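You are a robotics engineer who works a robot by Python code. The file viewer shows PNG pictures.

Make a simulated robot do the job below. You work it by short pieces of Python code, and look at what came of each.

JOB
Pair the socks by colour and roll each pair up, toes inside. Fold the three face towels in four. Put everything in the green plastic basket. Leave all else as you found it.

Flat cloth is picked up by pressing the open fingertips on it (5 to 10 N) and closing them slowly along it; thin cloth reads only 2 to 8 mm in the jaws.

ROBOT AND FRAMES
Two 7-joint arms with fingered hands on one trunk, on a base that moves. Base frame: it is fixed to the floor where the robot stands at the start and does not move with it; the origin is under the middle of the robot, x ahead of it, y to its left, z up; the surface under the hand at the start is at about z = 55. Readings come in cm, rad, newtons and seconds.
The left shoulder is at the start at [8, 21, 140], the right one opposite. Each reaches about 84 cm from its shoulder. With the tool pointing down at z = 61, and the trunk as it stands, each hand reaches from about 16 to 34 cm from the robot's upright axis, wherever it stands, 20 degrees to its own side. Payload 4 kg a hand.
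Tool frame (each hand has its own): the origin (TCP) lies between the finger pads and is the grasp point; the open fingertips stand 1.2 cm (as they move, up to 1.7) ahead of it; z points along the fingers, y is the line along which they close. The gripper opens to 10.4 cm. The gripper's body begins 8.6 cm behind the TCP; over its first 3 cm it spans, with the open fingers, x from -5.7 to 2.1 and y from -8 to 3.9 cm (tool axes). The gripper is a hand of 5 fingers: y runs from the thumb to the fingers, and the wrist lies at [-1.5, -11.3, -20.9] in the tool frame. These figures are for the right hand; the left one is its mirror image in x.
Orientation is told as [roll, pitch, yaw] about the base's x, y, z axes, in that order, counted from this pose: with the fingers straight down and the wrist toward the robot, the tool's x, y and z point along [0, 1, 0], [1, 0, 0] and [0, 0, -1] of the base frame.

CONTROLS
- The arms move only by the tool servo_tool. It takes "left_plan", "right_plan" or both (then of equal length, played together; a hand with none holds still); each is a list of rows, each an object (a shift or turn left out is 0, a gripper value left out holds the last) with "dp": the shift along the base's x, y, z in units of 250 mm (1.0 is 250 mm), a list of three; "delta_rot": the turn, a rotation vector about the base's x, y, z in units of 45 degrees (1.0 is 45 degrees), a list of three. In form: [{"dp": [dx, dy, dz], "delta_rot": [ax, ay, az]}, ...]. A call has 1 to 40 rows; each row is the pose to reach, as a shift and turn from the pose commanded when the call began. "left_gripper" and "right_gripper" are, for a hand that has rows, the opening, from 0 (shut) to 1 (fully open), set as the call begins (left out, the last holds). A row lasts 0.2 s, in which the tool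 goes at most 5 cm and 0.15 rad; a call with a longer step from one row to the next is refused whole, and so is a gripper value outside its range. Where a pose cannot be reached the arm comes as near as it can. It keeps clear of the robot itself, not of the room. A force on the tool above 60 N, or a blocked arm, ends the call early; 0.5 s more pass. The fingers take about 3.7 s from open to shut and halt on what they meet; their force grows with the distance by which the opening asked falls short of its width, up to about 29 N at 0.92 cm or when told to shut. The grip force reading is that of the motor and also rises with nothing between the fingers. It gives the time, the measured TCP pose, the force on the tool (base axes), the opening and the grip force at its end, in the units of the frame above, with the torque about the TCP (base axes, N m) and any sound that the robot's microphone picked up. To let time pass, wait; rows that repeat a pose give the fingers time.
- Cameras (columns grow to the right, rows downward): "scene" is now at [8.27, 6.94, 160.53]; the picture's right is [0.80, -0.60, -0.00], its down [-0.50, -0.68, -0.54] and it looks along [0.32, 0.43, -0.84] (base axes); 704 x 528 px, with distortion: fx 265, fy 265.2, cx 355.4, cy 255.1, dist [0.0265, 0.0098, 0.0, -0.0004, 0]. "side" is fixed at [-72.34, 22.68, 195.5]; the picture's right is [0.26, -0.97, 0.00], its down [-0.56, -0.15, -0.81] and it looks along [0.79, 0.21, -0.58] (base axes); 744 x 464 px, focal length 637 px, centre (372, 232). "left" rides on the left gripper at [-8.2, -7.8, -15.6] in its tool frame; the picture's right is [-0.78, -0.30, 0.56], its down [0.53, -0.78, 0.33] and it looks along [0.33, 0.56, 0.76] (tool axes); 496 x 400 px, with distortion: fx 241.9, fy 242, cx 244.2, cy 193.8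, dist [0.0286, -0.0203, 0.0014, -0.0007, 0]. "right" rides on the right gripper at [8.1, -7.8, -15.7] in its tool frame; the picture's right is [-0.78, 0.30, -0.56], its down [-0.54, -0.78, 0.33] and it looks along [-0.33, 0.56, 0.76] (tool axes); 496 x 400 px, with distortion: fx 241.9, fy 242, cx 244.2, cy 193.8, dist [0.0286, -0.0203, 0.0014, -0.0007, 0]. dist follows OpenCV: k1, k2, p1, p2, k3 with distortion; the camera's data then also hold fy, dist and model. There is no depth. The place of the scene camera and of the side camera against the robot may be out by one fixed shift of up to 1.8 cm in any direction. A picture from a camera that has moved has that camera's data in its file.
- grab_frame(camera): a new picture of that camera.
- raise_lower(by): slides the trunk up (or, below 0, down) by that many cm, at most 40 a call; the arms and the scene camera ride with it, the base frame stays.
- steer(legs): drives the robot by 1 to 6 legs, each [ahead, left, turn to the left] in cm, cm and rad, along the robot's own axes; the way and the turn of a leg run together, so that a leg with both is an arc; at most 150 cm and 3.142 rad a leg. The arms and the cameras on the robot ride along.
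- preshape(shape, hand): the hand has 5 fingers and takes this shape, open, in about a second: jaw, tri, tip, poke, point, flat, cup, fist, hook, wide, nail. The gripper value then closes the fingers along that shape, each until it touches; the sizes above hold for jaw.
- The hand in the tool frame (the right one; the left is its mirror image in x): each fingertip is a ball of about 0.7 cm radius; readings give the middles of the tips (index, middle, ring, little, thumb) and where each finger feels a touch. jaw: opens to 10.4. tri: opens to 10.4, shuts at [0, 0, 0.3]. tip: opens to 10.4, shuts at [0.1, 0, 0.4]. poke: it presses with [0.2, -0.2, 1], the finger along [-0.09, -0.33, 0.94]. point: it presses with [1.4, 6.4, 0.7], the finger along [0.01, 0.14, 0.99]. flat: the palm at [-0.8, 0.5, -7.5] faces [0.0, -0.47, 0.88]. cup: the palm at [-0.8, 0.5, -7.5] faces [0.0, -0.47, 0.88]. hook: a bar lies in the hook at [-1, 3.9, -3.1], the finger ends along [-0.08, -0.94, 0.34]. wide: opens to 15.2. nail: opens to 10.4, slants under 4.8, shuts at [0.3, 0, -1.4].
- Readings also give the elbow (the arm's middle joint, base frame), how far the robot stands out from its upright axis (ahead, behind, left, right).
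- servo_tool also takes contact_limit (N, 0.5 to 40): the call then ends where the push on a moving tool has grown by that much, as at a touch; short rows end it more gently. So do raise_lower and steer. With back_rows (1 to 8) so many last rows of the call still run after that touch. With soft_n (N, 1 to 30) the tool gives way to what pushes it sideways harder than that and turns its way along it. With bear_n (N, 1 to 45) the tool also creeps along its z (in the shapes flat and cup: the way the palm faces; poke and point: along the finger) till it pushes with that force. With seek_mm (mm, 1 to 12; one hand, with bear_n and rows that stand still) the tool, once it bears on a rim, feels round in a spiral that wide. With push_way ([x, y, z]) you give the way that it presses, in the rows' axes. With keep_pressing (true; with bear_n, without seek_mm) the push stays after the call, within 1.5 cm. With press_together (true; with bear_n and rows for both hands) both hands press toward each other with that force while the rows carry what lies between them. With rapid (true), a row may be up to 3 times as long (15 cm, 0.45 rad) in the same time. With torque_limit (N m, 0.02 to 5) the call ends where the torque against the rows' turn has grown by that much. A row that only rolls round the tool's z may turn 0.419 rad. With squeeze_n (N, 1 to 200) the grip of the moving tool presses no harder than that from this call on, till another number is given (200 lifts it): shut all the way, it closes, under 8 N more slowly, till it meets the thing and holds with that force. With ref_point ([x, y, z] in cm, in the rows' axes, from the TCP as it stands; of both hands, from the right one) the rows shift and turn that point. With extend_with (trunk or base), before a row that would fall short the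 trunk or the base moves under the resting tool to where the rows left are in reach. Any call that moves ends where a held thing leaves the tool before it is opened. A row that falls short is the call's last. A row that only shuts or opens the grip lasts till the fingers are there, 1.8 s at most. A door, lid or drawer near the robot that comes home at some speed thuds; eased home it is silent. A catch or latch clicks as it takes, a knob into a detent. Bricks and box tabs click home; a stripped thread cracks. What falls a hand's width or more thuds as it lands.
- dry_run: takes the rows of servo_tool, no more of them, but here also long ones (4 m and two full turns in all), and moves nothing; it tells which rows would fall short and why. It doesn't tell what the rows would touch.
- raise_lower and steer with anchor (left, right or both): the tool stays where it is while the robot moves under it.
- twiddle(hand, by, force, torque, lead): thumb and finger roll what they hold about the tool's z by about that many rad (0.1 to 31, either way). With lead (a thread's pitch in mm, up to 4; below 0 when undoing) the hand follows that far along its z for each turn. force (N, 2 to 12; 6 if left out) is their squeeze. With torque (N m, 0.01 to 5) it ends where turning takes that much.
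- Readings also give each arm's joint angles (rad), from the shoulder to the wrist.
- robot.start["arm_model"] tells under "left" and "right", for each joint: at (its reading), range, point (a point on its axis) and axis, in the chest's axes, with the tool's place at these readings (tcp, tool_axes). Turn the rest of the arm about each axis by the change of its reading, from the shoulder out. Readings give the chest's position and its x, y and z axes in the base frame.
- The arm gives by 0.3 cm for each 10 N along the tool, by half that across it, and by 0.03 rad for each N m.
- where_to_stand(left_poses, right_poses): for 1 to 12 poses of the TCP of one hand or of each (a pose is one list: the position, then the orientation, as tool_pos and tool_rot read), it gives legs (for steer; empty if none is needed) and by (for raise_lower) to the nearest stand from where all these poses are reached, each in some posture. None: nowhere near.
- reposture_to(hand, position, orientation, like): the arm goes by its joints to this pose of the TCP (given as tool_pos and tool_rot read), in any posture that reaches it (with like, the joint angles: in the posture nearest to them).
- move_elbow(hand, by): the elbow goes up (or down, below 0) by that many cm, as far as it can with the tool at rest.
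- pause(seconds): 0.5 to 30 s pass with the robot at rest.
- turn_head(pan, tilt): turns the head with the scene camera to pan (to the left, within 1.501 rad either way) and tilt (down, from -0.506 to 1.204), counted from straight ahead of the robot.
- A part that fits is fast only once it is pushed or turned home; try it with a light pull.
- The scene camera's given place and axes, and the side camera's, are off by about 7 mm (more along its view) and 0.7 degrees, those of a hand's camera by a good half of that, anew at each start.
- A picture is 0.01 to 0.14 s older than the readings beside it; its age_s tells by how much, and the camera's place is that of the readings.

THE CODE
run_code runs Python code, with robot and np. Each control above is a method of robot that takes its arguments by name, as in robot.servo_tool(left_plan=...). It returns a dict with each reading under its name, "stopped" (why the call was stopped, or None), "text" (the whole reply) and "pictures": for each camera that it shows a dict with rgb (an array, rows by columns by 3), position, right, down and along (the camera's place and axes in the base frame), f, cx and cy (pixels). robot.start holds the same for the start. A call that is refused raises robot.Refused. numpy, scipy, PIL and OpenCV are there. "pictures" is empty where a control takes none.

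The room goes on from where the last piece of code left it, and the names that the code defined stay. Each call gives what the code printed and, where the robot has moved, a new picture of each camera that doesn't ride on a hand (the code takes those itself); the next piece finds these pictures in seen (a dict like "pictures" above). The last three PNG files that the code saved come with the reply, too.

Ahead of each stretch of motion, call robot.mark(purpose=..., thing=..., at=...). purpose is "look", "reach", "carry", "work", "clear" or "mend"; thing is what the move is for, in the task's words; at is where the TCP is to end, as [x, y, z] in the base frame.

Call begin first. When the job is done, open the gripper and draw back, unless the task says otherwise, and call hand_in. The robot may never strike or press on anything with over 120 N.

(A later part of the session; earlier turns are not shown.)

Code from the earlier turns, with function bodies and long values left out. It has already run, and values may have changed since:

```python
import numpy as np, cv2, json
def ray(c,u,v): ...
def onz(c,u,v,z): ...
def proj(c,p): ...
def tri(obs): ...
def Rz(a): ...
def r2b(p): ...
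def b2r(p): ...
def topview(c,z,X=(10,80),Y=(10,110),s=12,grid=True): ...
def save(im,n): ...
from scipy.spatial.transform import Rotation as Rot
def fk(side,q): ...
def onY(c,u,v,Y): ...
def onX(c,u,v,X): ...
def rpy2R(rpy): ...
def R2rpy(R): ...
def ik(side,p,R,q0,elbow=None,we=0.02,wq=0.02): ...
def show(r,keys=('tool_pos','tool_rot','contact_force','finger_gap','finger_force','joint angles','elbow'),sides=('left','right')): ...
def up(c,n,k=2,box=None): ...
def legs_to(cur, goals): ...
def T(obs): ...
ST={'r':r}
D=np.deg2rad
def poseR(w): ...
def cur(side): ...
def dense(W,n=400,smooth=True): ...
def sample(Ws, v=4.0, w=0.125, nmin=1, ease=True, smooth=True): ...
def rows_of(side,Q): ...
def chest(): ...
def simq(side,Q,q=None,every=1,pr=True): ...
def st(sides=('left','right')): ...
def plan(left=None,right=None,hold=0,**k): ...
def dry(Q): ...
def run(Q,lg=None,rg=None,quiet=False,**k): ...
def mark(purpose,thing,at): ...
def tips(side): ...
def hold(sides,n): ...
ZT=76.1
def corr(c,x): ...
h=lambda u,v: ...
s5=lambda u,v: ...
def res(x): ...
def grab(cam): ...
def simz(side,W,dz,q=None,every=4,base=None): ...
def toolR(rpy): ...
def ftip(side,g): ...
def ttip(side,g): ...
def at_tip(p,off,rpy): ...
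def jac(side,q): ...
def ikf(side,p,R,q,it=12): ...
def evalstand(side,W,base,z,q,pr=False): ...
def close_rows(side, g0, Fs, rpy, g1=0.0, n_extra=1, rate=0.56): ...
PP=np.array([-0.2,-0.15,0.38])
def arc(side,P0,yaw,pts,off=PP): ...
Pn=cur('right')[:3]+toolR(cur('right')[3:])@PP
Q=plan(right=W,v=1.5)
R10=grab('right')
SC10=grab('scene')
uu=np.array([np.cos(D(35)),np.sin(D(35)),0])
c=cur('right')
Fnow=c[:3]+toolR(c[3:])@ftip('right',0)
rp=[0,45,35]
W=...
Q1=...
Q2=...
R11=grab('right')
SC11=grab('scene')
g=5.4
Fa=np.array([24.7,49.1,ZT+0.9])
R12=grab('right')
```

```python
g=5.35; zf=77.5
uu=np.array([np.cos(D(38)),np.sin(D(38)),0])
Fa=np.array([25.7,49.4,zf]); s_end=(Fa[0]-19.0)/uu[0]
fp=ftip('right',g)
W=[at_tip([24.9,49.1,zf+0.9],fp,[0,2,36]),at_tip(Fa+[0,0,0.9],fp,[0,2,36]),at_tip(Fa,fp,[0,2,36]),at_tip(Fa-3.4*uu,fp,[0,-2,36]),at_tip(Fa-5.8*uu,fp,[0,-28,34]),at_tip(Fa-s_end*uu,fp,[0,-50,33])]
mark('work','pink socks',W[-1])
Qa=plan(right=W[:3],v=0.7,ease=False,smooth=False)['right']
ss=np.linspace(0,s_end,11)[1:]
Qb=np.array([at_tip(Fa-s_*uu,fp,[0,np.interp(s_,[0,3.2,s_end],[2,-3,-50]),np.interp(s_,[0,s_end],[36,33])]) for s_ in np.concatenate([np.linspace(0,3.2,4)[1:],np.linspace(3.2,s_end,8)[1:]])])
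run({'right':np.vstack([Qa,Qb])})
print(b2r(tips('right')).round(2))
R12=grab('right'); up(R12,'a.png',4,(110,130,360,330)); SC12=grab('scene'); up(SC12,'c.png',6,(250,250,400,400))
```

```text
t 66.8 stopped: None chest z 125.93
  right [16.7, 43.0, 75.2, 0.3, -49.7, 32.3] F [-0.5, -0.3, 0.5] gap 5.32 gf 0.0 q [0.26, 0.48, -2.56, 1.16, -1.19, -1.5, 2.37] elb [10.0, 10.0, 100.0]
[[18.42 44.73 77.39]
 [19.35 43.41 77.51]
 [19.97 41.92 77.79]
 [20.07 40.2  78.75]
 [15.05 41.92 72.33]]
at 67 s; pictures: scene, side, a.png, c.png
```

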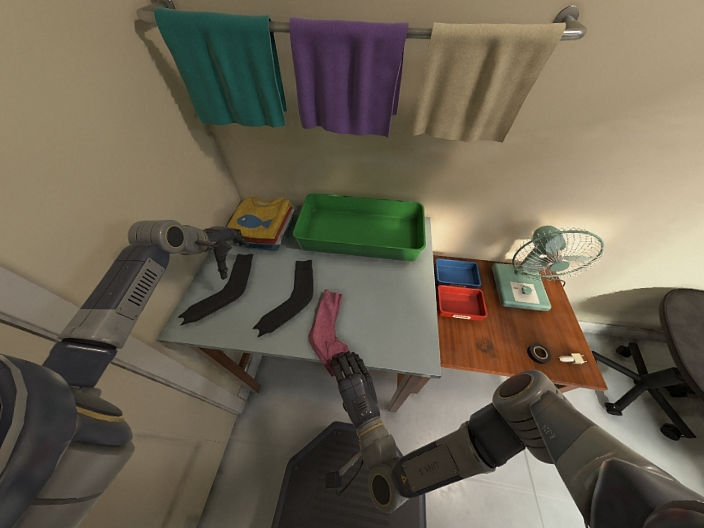

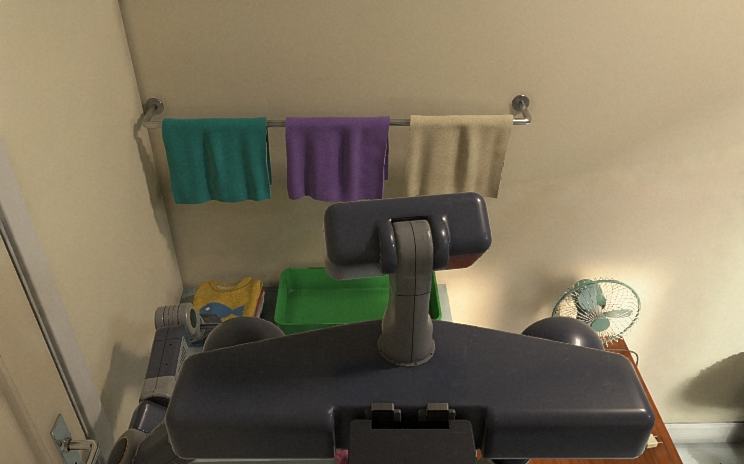

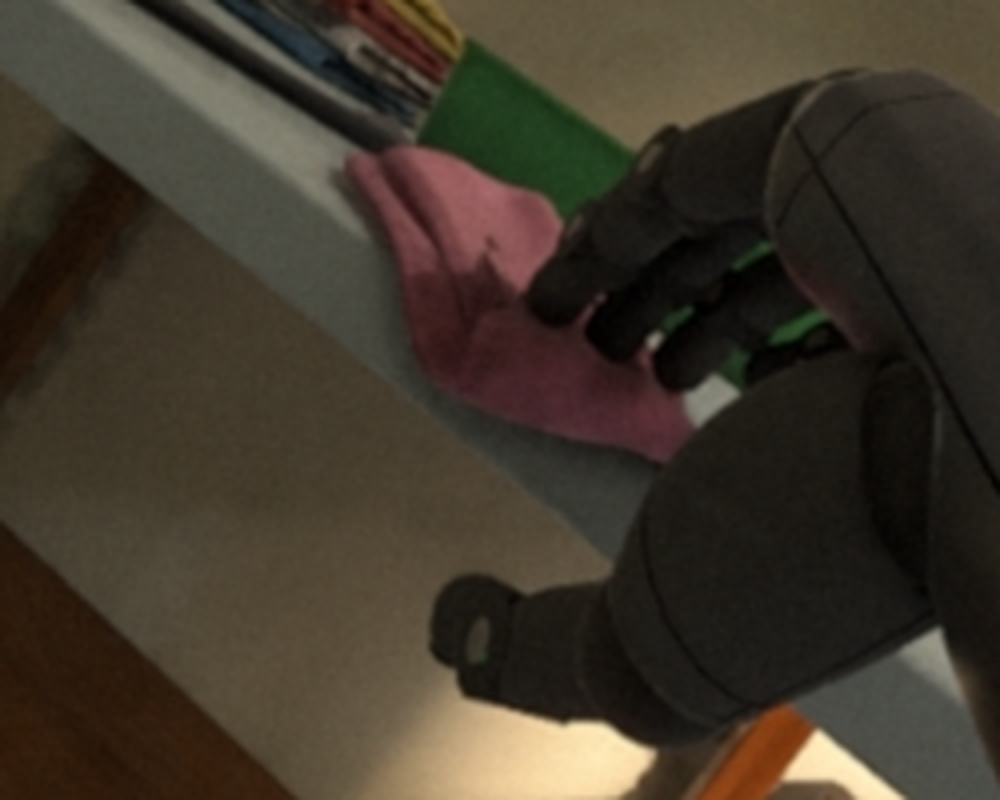

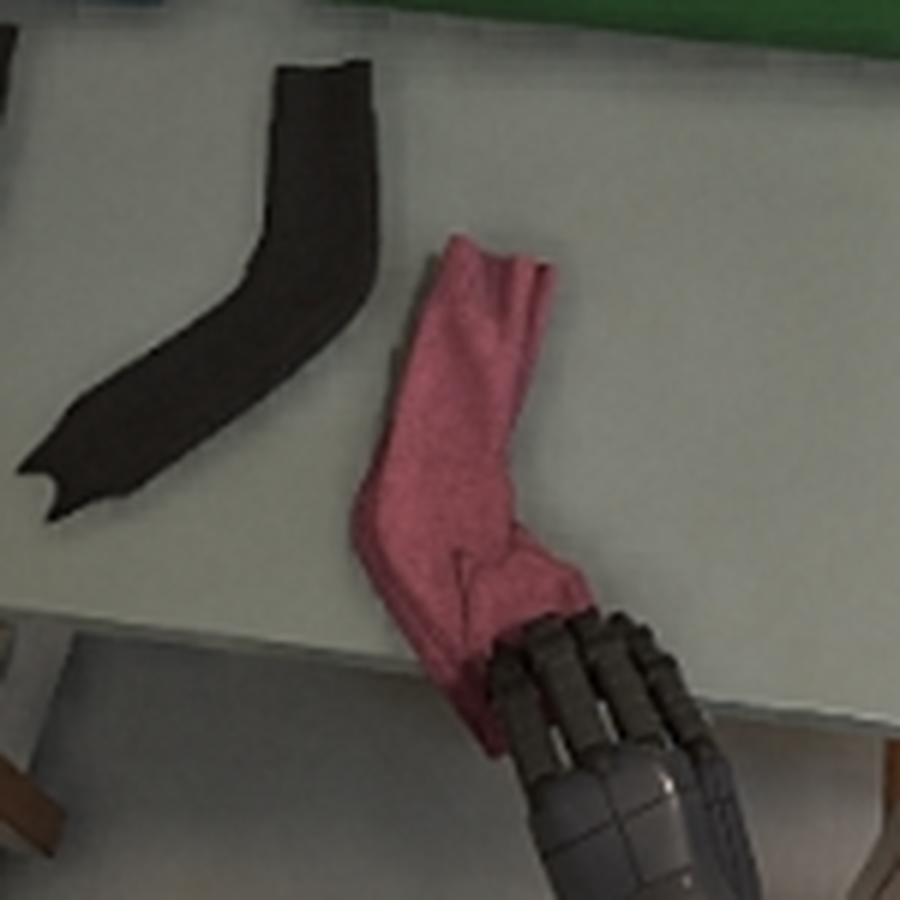

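```python
Q=close_rows('right',5.3,[[18.9,44.05,77.5],[18.45,43.7,77.5],[18.45,43.7,77.9]],[0,-48,33],g1=0.3,n_extra=2)
run(Q,rg=0,squeeze_n=8)
print(b2r(tips('right')).round(1))
R13=grab('right'); up(R13,'a.png',4,(110,130,360,330)); SC13=grab('scene'); save(topview(SC13,77,X=(12,44),Y=(36,64),s=25),'b.png')
```

```text
t 67.5 stopped: None chest z 125.93
  right [16.7, 43.1, 75.3, 0.2, -49.8, 32.3] F [0.0, -0.7, 3.8] gap 4.13 gf 0.1 q [0.26, 0.48, -2.56, 1.16, -1.19, -1.5, 2.36] elb [10.0, 10.0, 100.0]
[[18.2 44.7 77.3]
 [19.1 43.3 77.2]
 [19.6 41.6 77.3]
 [19.9 40.  78.4]
 [15.4 42.3 72.9]]
at 68 s; pictures: scene, side, a.png, b.png
```

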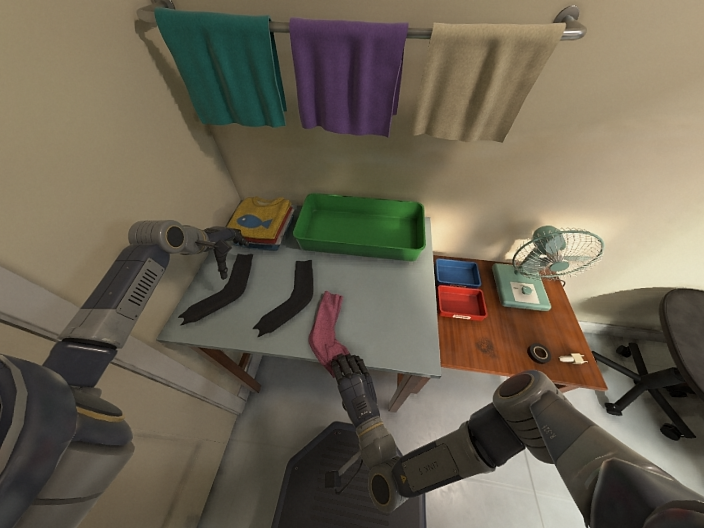

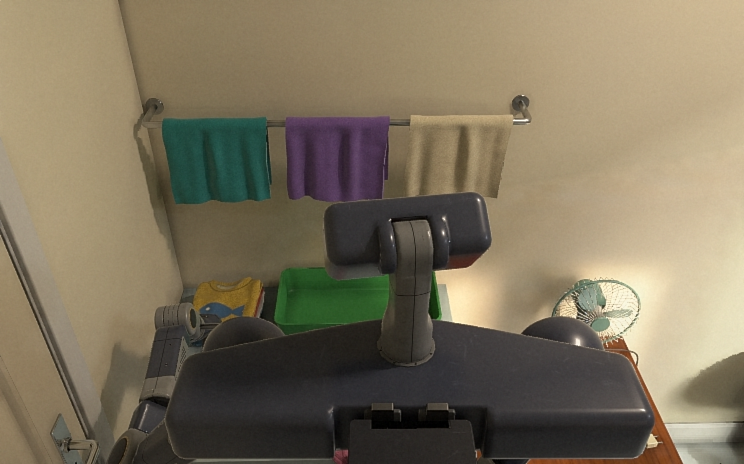

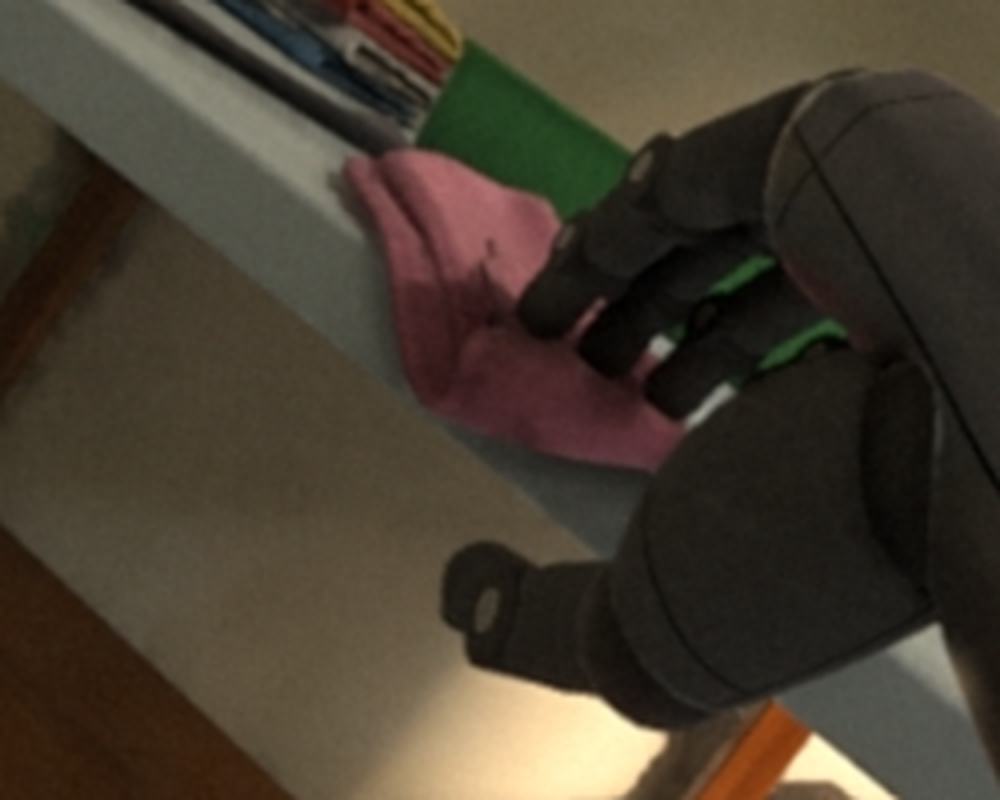

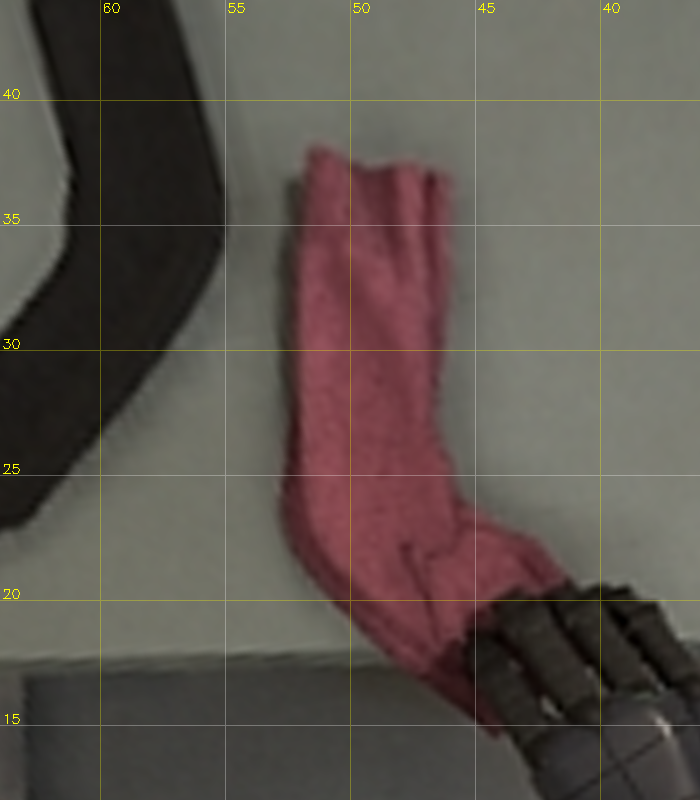

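```python
print(ST['r']['text'])
```

```text
clock: 67.5
left_tool_pos: [18.06, 84.37, 87.02]
left_tool_rot: [-0.005, 0.002, 0.201]
left_contact_force: [0.7, 0.6, 0.7]
left_moment: [-0.01, 0.12, -0.15]
left_finger_gap: 10.37
left_finger_force: 0.2
left_shape: jaw
left_fingertips: [[-0.54, 5.81, 0.32], [1.15, 5.92, 0.41], [2.75, 6.05, 0.04], [4.29, 5.66, -1.85], [-0.01, -5.88, 0.15]]
left_joint angles: [1.328, 0.794, -1.292, 1.393, 0.864, -1.002, -0.171]
left_elbow: [-22.0, 74.7, 104.5]
right_tool_pos: [5.15, 45.92, 75.3]
right_tool_rot: [0.003, -0.869, 0.822]
right_contact_force: [0.2, -0.7, 3.8]
right_moment: [0.18, -0.27, 0.23]
right_finger_gap: 4.13
right_finger_force: 0.1
right_shape: jaw
right_fingertips: [[0.58, 2.86, 0.35], [-1.13, 2.86, 0.39], [-2.75, 2.56, -0.01], [-4.25, 3.03, -1.21], [-0.01, -2.8, 0.34]]
right_joint angles: [0.257, 0.482, -2.56, 1.159, -1.194, -1.501, 2.361]
right_elbow: [6.7, 12.2, 100.1]
right hand out of reach, approached as far as the arm can: row 1 (row 1: joint 3 at its end (1 is at the shoulder); short by 0.3 cm and 0.035 rad)
right joints allow a turn about the tool's z of: [1.92, 0.0]
trunk travel left (down, up): [-63.5, 20.5]
robot x, y, heading: [-21.95, 31.28, 0.263]
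stands out: [60.0, 27.0, 48.0, 33.0]
chest position: [-21.75, 31.58, 125.93]
chest axes: [[0.9654, 0.2608, -0.0016], [-0.2608, 0.9654, -0.0011], [0.0013, 0.0015, 1.0]]
head pan, tilt: [0.148, 0.901]
at 68 s; pictures: none, as the robot has not moved
```

```python
gfr=robot.grab_frame(camera='right'); print({k:v for k,v in gfr.items() if k.startswith('right') or k=='clock'}); print(gfr['text'][:300])
up(gfr['pictures']['right'],'a.png',4,(110,130,360,330))
```

```text
{}
taken
at 71 s; pictures: a.png
```

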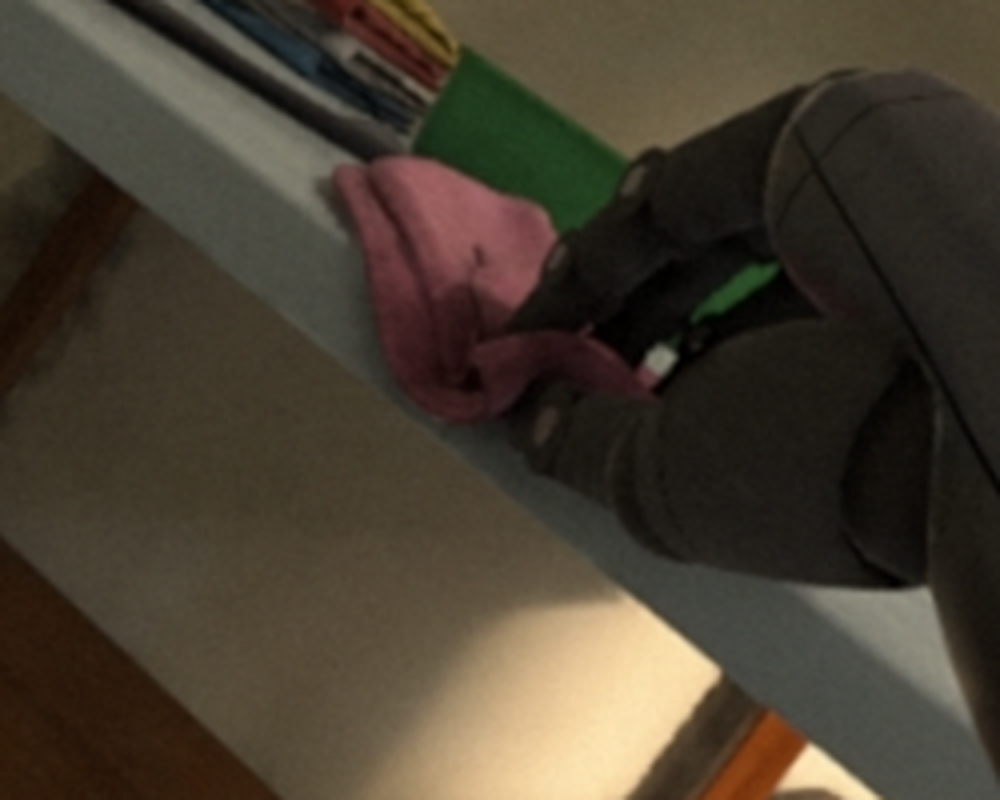

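```python
ST['r']=robot.move_elbow(hand='right',by=-2.0); st(['right']); print(b2r(tips('right')).round(1)); print(ST['r']['right_fingertips'])
print([l for l in ST['r']['text'].split('\n') if not any(l.startswith(k) for k in ('left_','right_tool','right_j','chest','head','clock'))])
_run=run
def run(Q,**k):
    r=_run(Q,**k)
    for l in r['text'].split('\n'):
        if 'reach' in l or 'sound' in l or 'heard' in l or 'touch' in l: print('  !!',l)
    return r
```

```text
t 71.2 stopped: None chest z 125.93
  right [16.7, 43.1, 75.5, 0.2, -50.1, 32.4] F [0.3, 0.0, 6.9] gap 1.31 gf 7.9 q [0.26, 0.48, -2.56, 1.16, -1.2, -1.51, 2.36] elb [10.0, 10.0, 100.0]
[[17.9 44.5 77. ]
 [19.1 43.3 77.3]
 [19.2 41.6 77. ]
 [19.2 39.8 77.7]
 [17.1 43.3 75.8]]
[[0.56, 2.32, 0.39], [-1.11, 2.72, 0.44], [-2.64, 2.01, -0.03], [-4.18, 1.88, -1.18], [-0.02, 0.53, 0.16]]
['right_contact_force: [0.3, 0.1, 6.9]', 'right_moment: [0.19, -0.37, 0.35]', 'right_finger_gap: 1.31', 'right_finger_force: 7.9', 'right_shape: jaw', 'right_fingertips: [[0.56, 2.32, 0.39], [-1.11, 2.72, 0.44], [-2.64, 2.01, -0.03], [-4.18, 1.88, -1.18], [-0.02, 0.53, 0.16]]', 'right_elbow: [6.7, 12.2, 100.2]', 'trunk travel left (down, up): [-63.5, 20.5]', 'robot x, y, heading: [-21.96, 31.28, 0.263]', 'stands out: [60.0, 27.0, 48.0, 33.0]']
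at 71 s; pictures: scene, side
```

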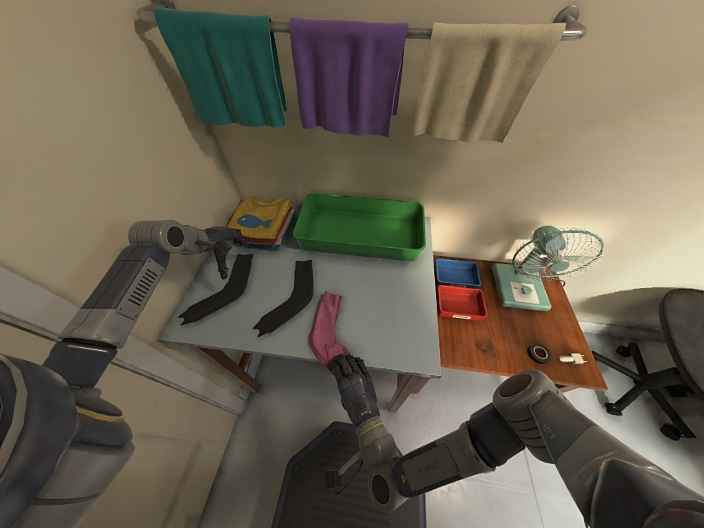

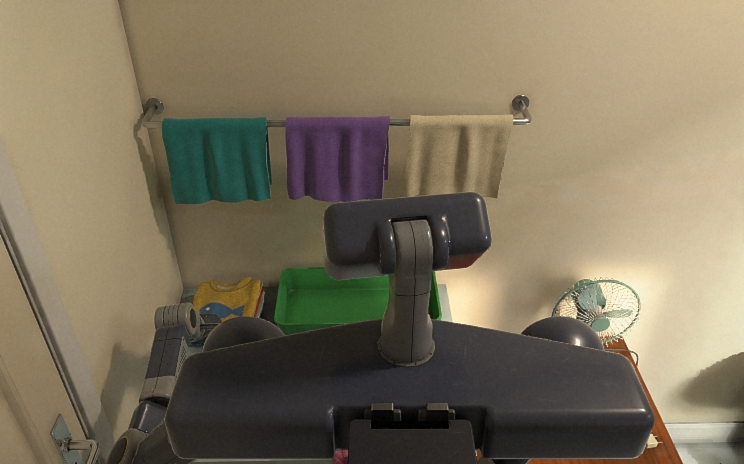

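```python
print(ST['r']['text'][-900:])
def selfmotion(side,steps=12,h=0.08):
    c,Rc=chest(); q0=np.array(ST['r'][side+'_joint angles']); p,Rt,_=fk(side,q0)
    for sg in (1,-1):
        q=q0.copy(); nprev=None
        for i in range(steps):
            _,_,pts,J=jac(side,q); n=np.linalg.svd(J)[2][-1]
            n=n*np.sign(n@nprev) if nprev is not None else n*sg
            nprev=n; q=q+h*n
            for _ in range(3):
                pp,RR,pts,J=jac(side,q); e=np.concatenate([p-pp,20*Rot.from_matrix(Rt@RR.T).as_rotvec()]); q=q+np.linalg.pinv(J)@e
            if i%3==2: print(sg,q.round(2),b2r(Rc@pts[3]+c).round(1))
selfmotion('right')
```

```text
0.41], [2.75, 6.05, 0.04], [4.29, 5.66, -1.85], [-0.01, -5.88, 0.15]]
left_joint angles: [1.328, 0.794, -1.292, 1.393, 0.864, -1.002, -0.169]
left_elbow: [-22.0, 74.7, 104.5]
right_tool_pos: [5.14, 45.95, 75.48]
right_tool_rot: [0.004, -0.874, 0.824]
right_contact_force: [0.3, 0.1, 6.9]
right_moment: [0.19, -0.37, 0.35]
right_finger_gap: 1.31
right_finger_force: 7.9
right_shape: jaw
right_fingertips: [[0.56, 2.32, 0.39], [-1.11, 2.72, 0.44], [-2.64, 2.01, -0.03], [-4.18, 1.88, -1.18], [-0.02, 0.53, 0.16]]
right_joint angles: [0.257, 0.483, -2.56, 1.161, -1.197, -1.506, 2.36]
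right_elbow: [6.7, 12.2, 100.2]
trunk travel left (down, up): [-63.5, 20.5]
robot x, y, heading: [-21.96, 31.28, 0.263]
stands out: [60.0, 27.0, 48.0, 33.0]
chest position: [-21.78, 31.58, 125.93]
chest axes: [[0.9654, 0.2608, -0.0014], [-0.2608, 0.9654, -0.0012], [0.001, 0.0015, 1.0]]
head pan, tilt: [0.148, 0.901]
1 [ 0.1   0.53 -2.56  1.16 -1.05 -1.59  2.4 ] [ 11.4  12.3 101. ]
1 [-0.06  0.59 -2.58  1.16 -0.91 -1.67  2.45] [ 12.9  15.  101.9]
1 [-0.2   0.64 -2.61  1.16 -0.75 -1.74  2.52] [ 13.9  17.9 102.8]
1 [-0.33  0.68 -2.65  1.16 -0.59 -1.8   2.6 ] [ 14.3  20.8 103.8]
-1 [ 0.43  0.43 -2.58  1.16 -1.33 -1.42  2.33] [ 7.4  8.2 99.4]
-1 [ 0.61  0.39 -2.61  1.16 -1.46 -1.34  2.32] [ 5.1  6.8 98.9]
-1 [ 0.79  0.35 -2.67  1.16 -1.57 -1.26  2.31] [ 2.8  5.8 98.4]
-1 [ 0.98  0.32 -2.74  1.16 -1.68 -1.19  2.32] [ 0.6  5.2 98.1]
at 71 s; pictures: none, as the robot has not moved
```

```python
def pinch_off(side):
    t=np.array(ST['r'][side+'_fingertips']); return ((t[0]+t[1])/2+t[4])/2
def pinch_pt(side):
    c=cur(side); return c[:3]+toolR(c[3:])@pinch_off(side)
Pn=pinch_pt('right'); print(Pn, pinch_off('right'))
W=arc('right',Pn,42,[(0.5,2.1,-38,32),(2.0,3.9,-18,33),(4.0,4.7,8,34)],off=pinch_off('right'))
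Q=plan(right=W,v=1.5); dry(Q)
mark('work','pink socks',[23.5,48.8,79])
run(Q); print(ST['r']['right_fingertips'],pinch_pt('right'))
R13=grab('right'); up(R13,'a.png',4,(110,130,360,330)); SC13=grab('scene'); up(SC13,'c.png',6,(250,250,400,400))
```

```text
[17.7871718  43.63656755 76.4646414 ] [-0.1475  1.525   0.2875]
rows 10 every row is in reach
right fingertips at the last pose, as now bent (base frame): [[8.2, 51.1, 80.2], [9.7, 50.2, 80.2], [10.6, 48.8, 80.7], [11.8, 47.8, 81.9], [7.5, 49.4, 80.8]]
t 77.1 stopped: None chest z 126.04
  right [19.5, 45.6, 81.0, 0.2, 8.3, 34.4] F [-1.3, -1.1, -1.1] gap 1.12 gf 7.3 q [0.09, 0.98, -1.93, 1.63, 0.44, -1.14, 1.32] elb [20.0, 11.0, 110.0]
[[0.61, 2.0, 0.35], [-1.12, 2.23, 0.29], [-2.7, 1.98, -0.06], [-4.18, 1.88, -1.18], [-0.03, 0.42, 0.17]] [20.56492901 46.20189312 80.55400498]
at 78 s; pictures: scene, side, a.png, c.png
```

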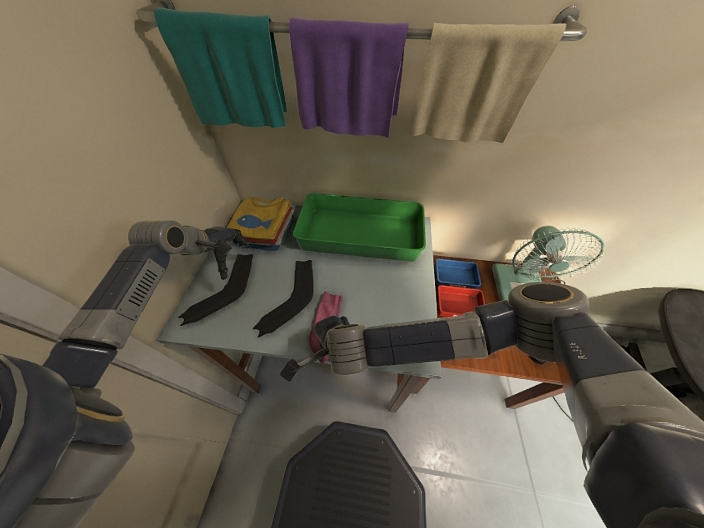

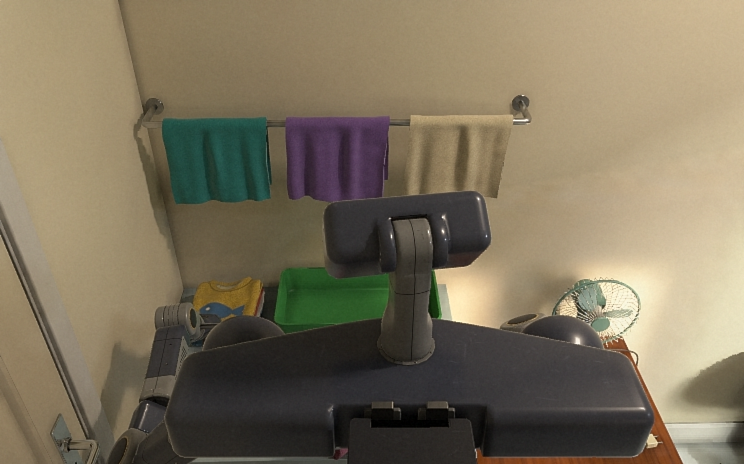

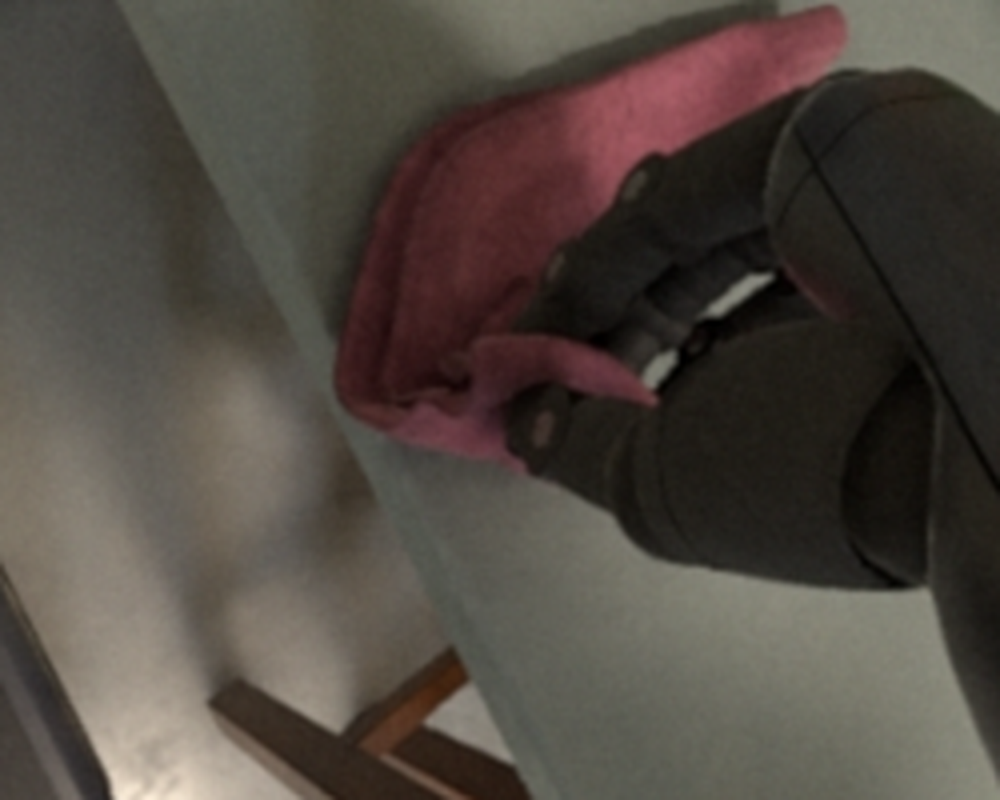

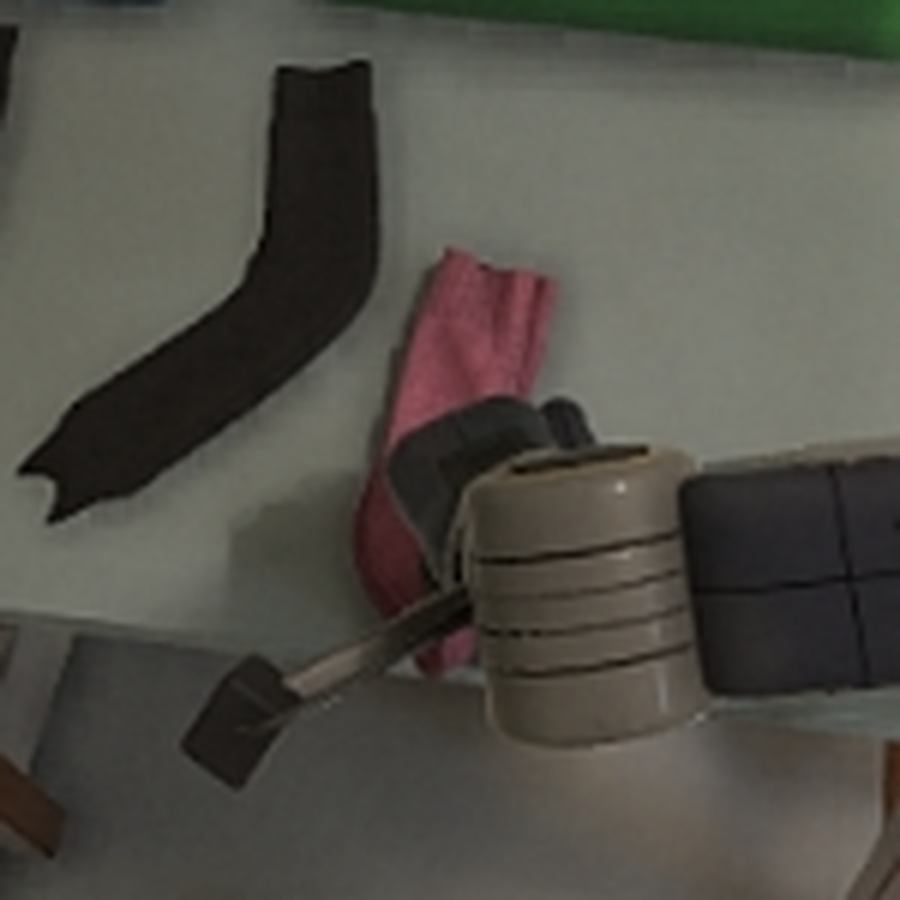

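```python
W=arc('right',Pn,42,[(6.3,4.1,28,33),(8.2,2.8,45,32)],off=pinch_off('right'))
Q=plan(right=W,v=1.5); run(Q); print(ST['r']['right_fingertips'],pinch_pt('right'))
R13=grab('right'); up(R13,'a.png',4,(110,130,360,330)); SC13=grab('scene'); up(SC13,'c.png',6,(250,250,400,400))
```

```text
t 82.8 stopped: None chest z 125.91
  right [23.2, 48.8, 80.0, -0.5, 45.1, 31.7] F [-1.4, -0.1, 1.4] gap 1.12 gf 8.3 q [-0.41, 1.1, -1.53, 0.7, 1.3, -1.35, 0.59] elb [20.0, 24.0, 112.0]
[[0.61, 2.0, 0.35], [-1.1, 2.1, 0.3], [-2.7, 1.98, -0.06], [-4.18, 1.88, -1.18], [-0.03, 0.42, 0.17]] [23.87430418 49.03079781 78.92147774]
at 83 s; pictures: scene, side, a.png, c.png
```

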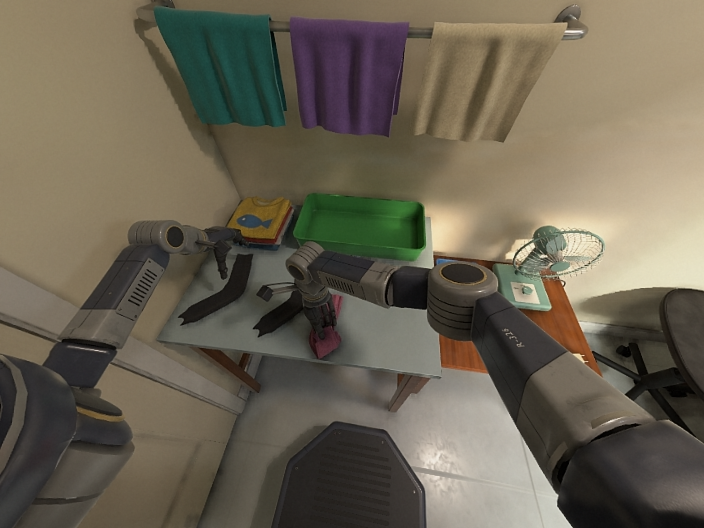

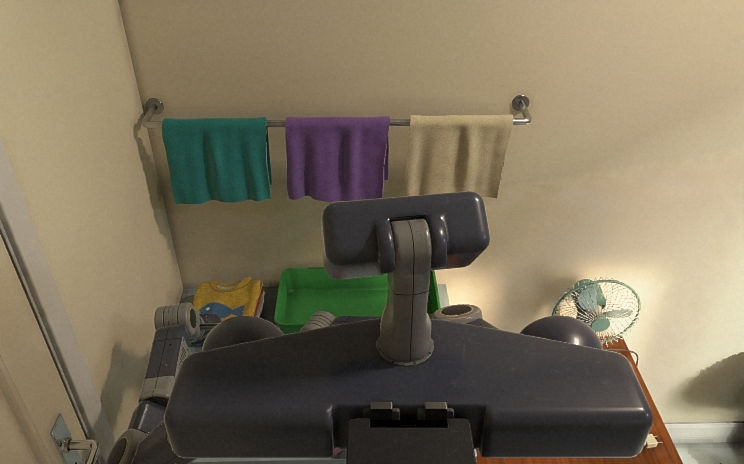

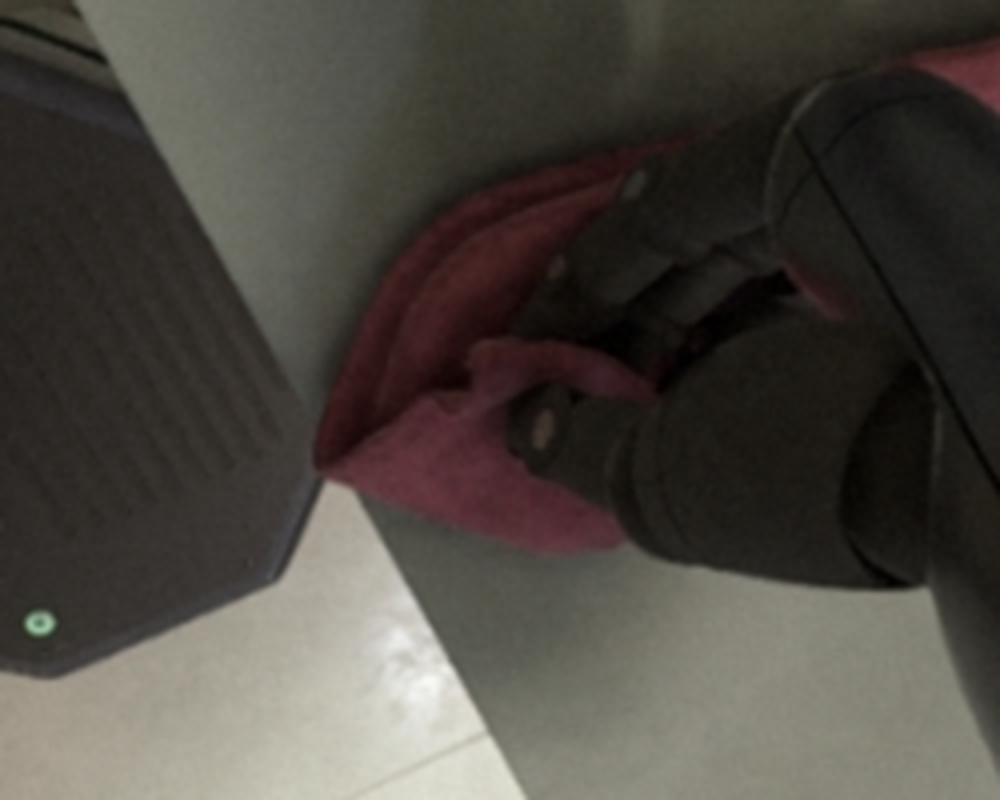

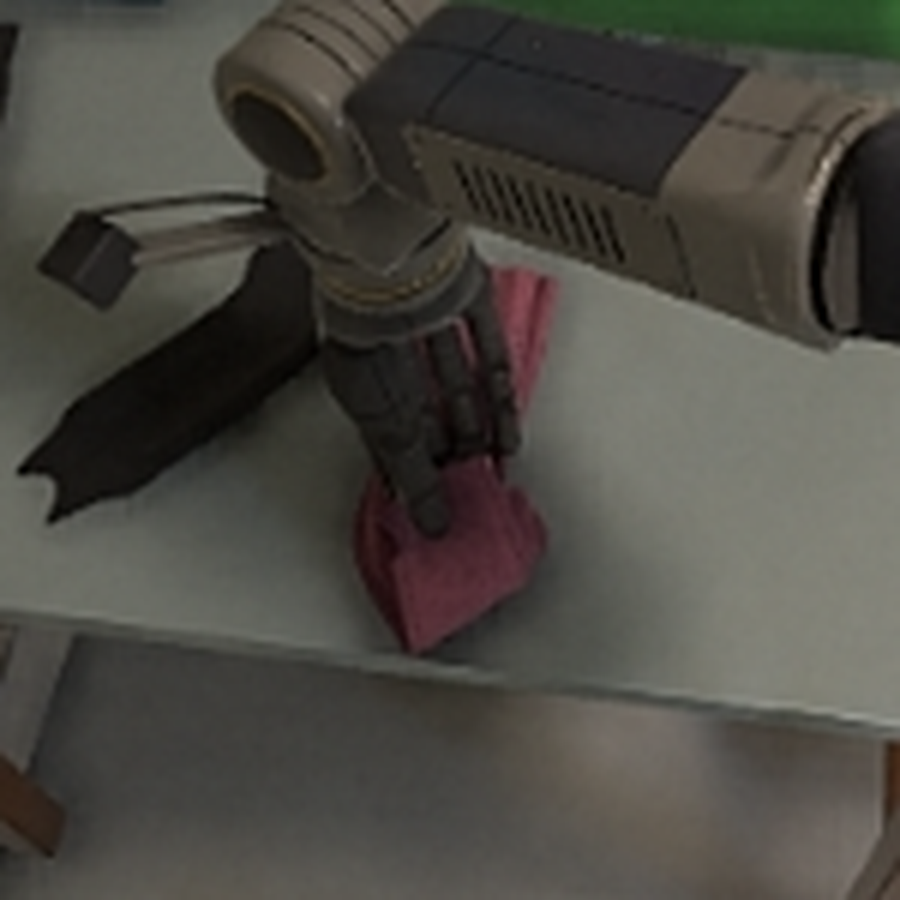

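```python
def release_back(side,yaw,gnew,endpitch,endyaw,back=-0.5,lift=4.5):
    uu=np.array([np.cos(D(yaw)),np.sin(D(yaw)),0]); c=cur(side); t=np.array(ST['r'][side+'_fingertips'])
    f0=(t[0]+t[1])/2; Fn=c[:3]+toolR(c[3:])@f0; pit,yw=c[4],c[5]; rows=[]
    for i,(s_,h_,dp) in enumerate([(0,0,0),(0.1,0,0),(0.4,0,0),(0.8,0,0),(1.3,0.05,-1),(1.9,0.2,-3),(2.5,0.6,-6),(2.9,1.2,-11)]):
        f=ftip(side,min(gnew,0.56*(i+0.7))); f[1]=max(f[1],f0[1])
        rows.append(at_tip(Fn+s_*uu+[0,0,h_],f,[0,pit+dp,yw]))
    fe=ftip(side,gnew)
    Q2=sample({side:[rows[-1],at_tip(Fn+2.2*uu+[0,0,lift-0.5],fe,[0,(pit+endpitch)/2,(yw+endyaw)/2]),at_tip(Fn+back*uu+[0,0,lift],fe,[0,endpitch,endyaw])]},v=2)[side]
    return {side:np.vstack([rows,Q2])}
Q=release_back('right',25,6.0,-8,18,back=-0.5,lift=4.8); dry(Q)
mark('clear','pink socks',Q['right'][-1])
run(Q,rg=6.0)
R14=grab('right'); up(R14,'a.png',4,(110,150,360,350)); SC14=grab('scene'); up(SC14,'c.png',6,(250,250,400,400))
save(np.hstack([topview(R14,76.3,X=(14,42),Y=(36,60),s=25),topview(R14,78,X=(14,42),Y=(36,60),s=25)]),'b.png')
```

```text
rows 16 every row is in reach
right fingertips at the last pose, as now bent (base frame): [[8.8, 53.3, 83.0], [9.8, 51.9, 83.0], [10.4, 50.4, 83.2], [11.1, 49.1, 84.4], [7.7, 51.9, 82.9]]
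t 86.4 stopped: None chest z 125.88
  right [20.3, 48.1, 83.0, 0.2, -8.0, 18.0] F [1.1, -0.8, 0.2] gap 5.88 gf 0.1 q [-0.13, 1.0, -2.0, 1.64, 0.15, -1.43, 1.88] elb [21.0, 17.0, 110.0]
at 86 s; pictures: scene, side, a.png, c.png, b.png
```

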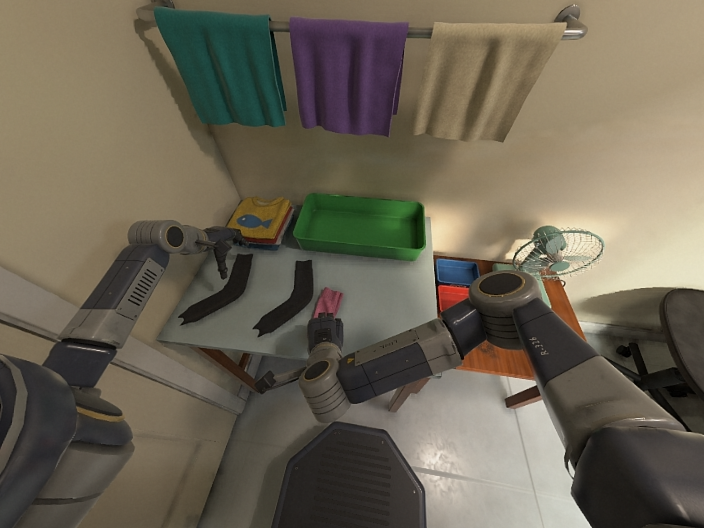

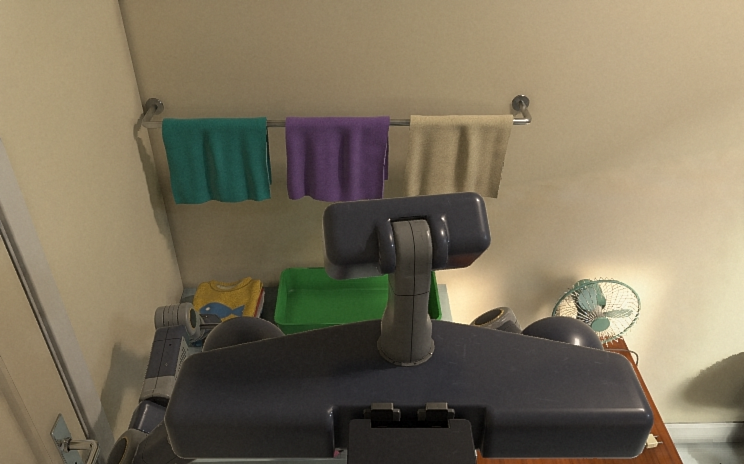

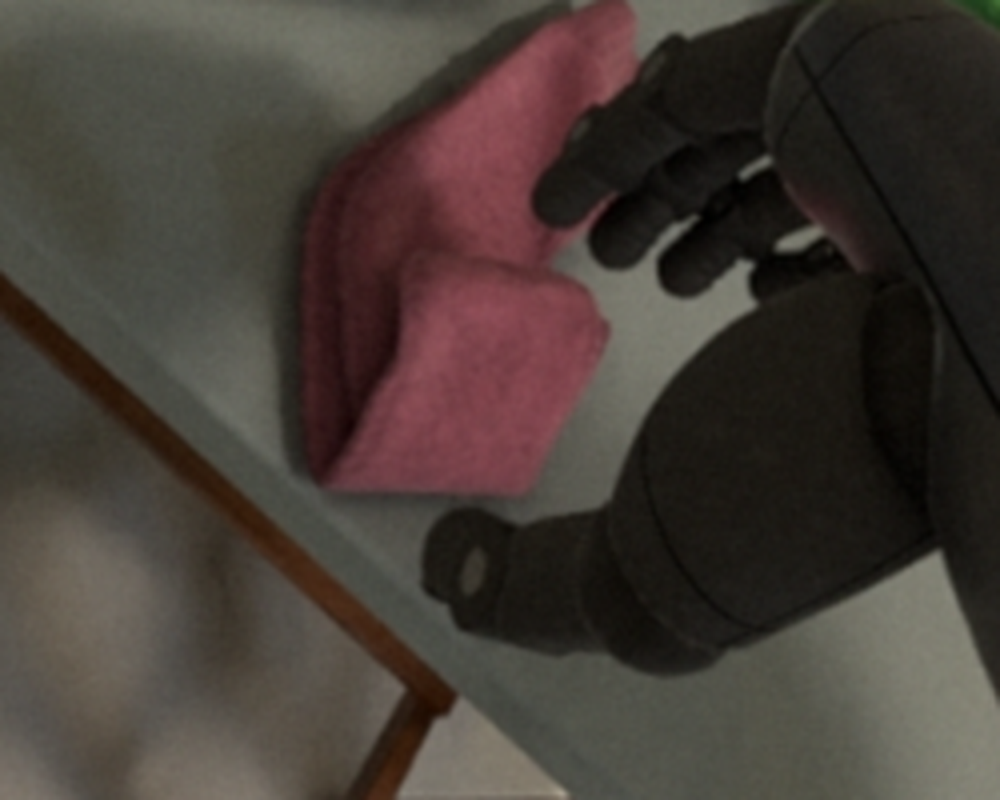

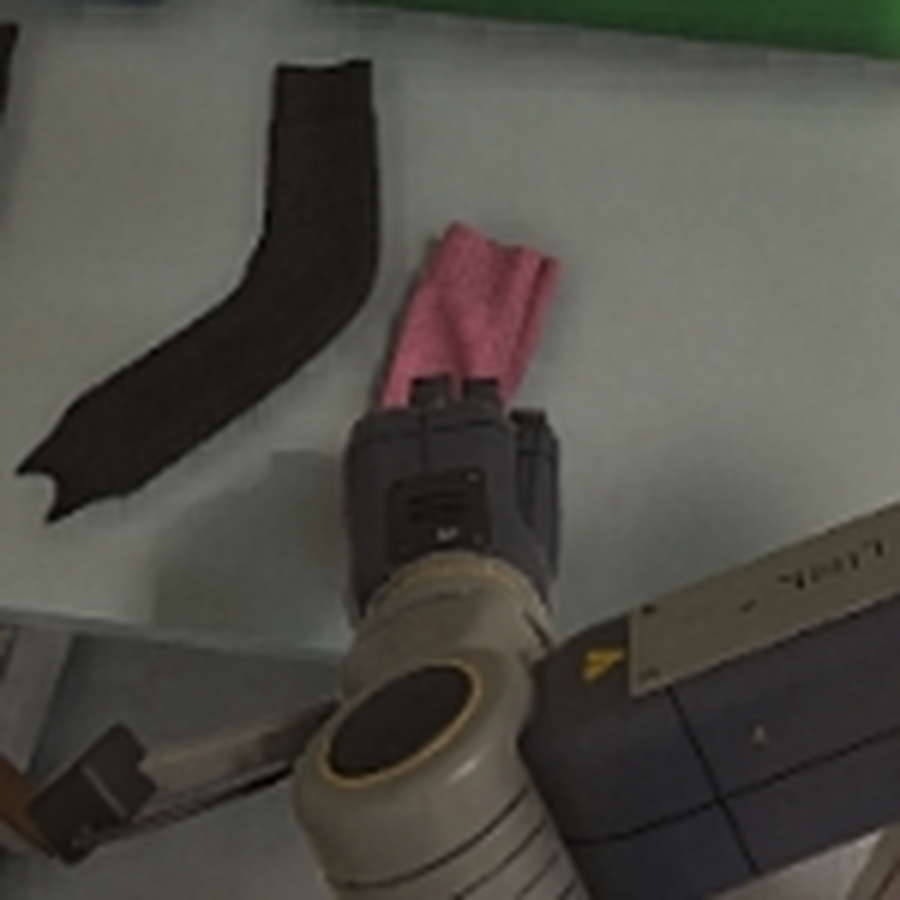

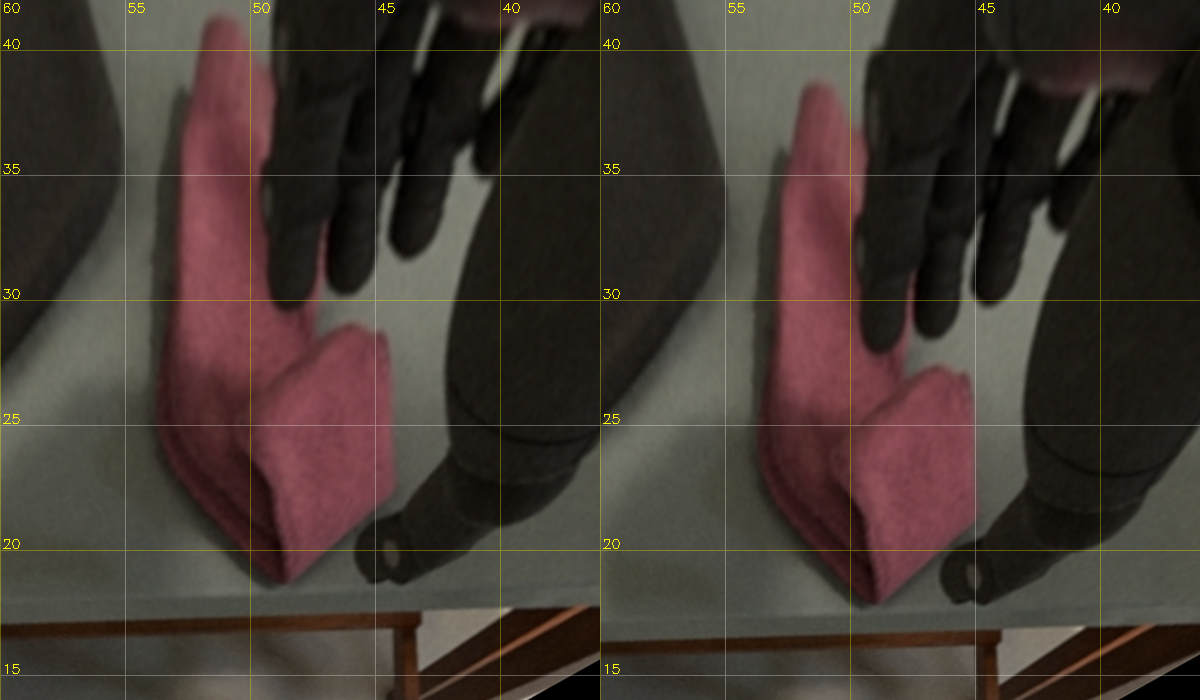

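```python
def drag_rows(side,Fa,dirdeg,Xend,g,yaw,p0,p1,edge,pre=None):
    uu=np.array([np.cos(D(dirdeg)),np.sin(D(dirdeg)),0]); Fa=np.array(Fa,float); fp=ftip(side,g)
    s_end=(Fa[0]-Xend)/uu[0]
    W=([] if pre is None else pre)+[at_tip(Fa+[0,0,1.6],fp,[0,p0,yaw])]
    Qa=plan(**{side:W},v=2)[side]
    Qd=[at_tip(Fa+[0,0,h_],fp,[0,p0,yaw]) for h_ in (0.8,0.25,0)]
    # thumb may sink only once it is past the edge
    s0=max(0,(Fa[0]-(g+1.46)*np.cos(D(yaw))*np.cos(D(p0))-(edge-1.2))/uu[0]) if p0>-6 else 0
    n1=int(np.ceil(s0/1.1)); n2=max(int(np.ceil((s_end-s0)/0.9)),int(np.ceil(abs(p1-p0)/7)))
    ss=np.concatenate([np.linspace(0,s0,n1+1)[1:],np.linspace(s0,s_end,n2+1)[1:]])
    Qb=[at_tip(Fa-s_*uu,fp,[0,np.interp(s_,[0,s0+1e-6,s_end],[p0,p0,p1]),yaw]) for s_ in ss]
    Q=np.vstack([Qa,Qd,Qb])
    th=np.array([w[:3]+toolR(w[3:])@ttip(side,g) for w in Q])
    bad=(th[:,2]<ZT+0.8)&(th[:,0]>edge-1.0)
    if bad.any(): print('THUMB!',th[bad].round(1))
    return {side:Q},Fa-s_end*uu
Q,Fb=drag_rows('right',[23.2,47.9,77.85],22,18.9,5.9,20,-20,-47,18.3)
Qc=close_rows('right',5.9,[Fb,Fb+[-0.45,-0.2,0],Fb+[-0.45,-0.2,0.3]],[0,-47,20],g1=0.8,n_extra=2)
dry({'right':np.vstack([Q['right'],Qc['right']])}); simq('right',Q['right'],every=4)
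```

```text
rows 25 every row is in reach
right fingertips at the last pose, as now bent (base frame): [[7.1, 50.8, 80.1], [8.0, 49.4, 80.1], [8.8, 48.0, 80.4], [9.1, 46.3, 81.4], [3.2, 47.4, 74.7]]
[ 20.  48.  82.   0. -10.  18.] [-0.13  0.98 -2.03  1.62  0.09 -1.42  1.92] 0.0 [ 20.  17. 110.]
[ 20.  47.  78.   0. -20.  20.] [-0.17  0.87 -2.21  1.49 -0.18 -1.44  2.12] 0.0 [ 19.  17. 108.]
[ 18.  46.  76.   0. -29.  20.] [-0.24  0.77 -2.28  1.38 -0.35 -1.56  2.25] 0.0 [ 17.  19. 105.]
[ 16.  45.  75.   0. -47.  20.] [-0.43  0.58 -2.29  1.09 -0.57 -1.79  2.42] 0.0 [ 12.  21. 102.]
at 86 s; pictures: scene, side
```

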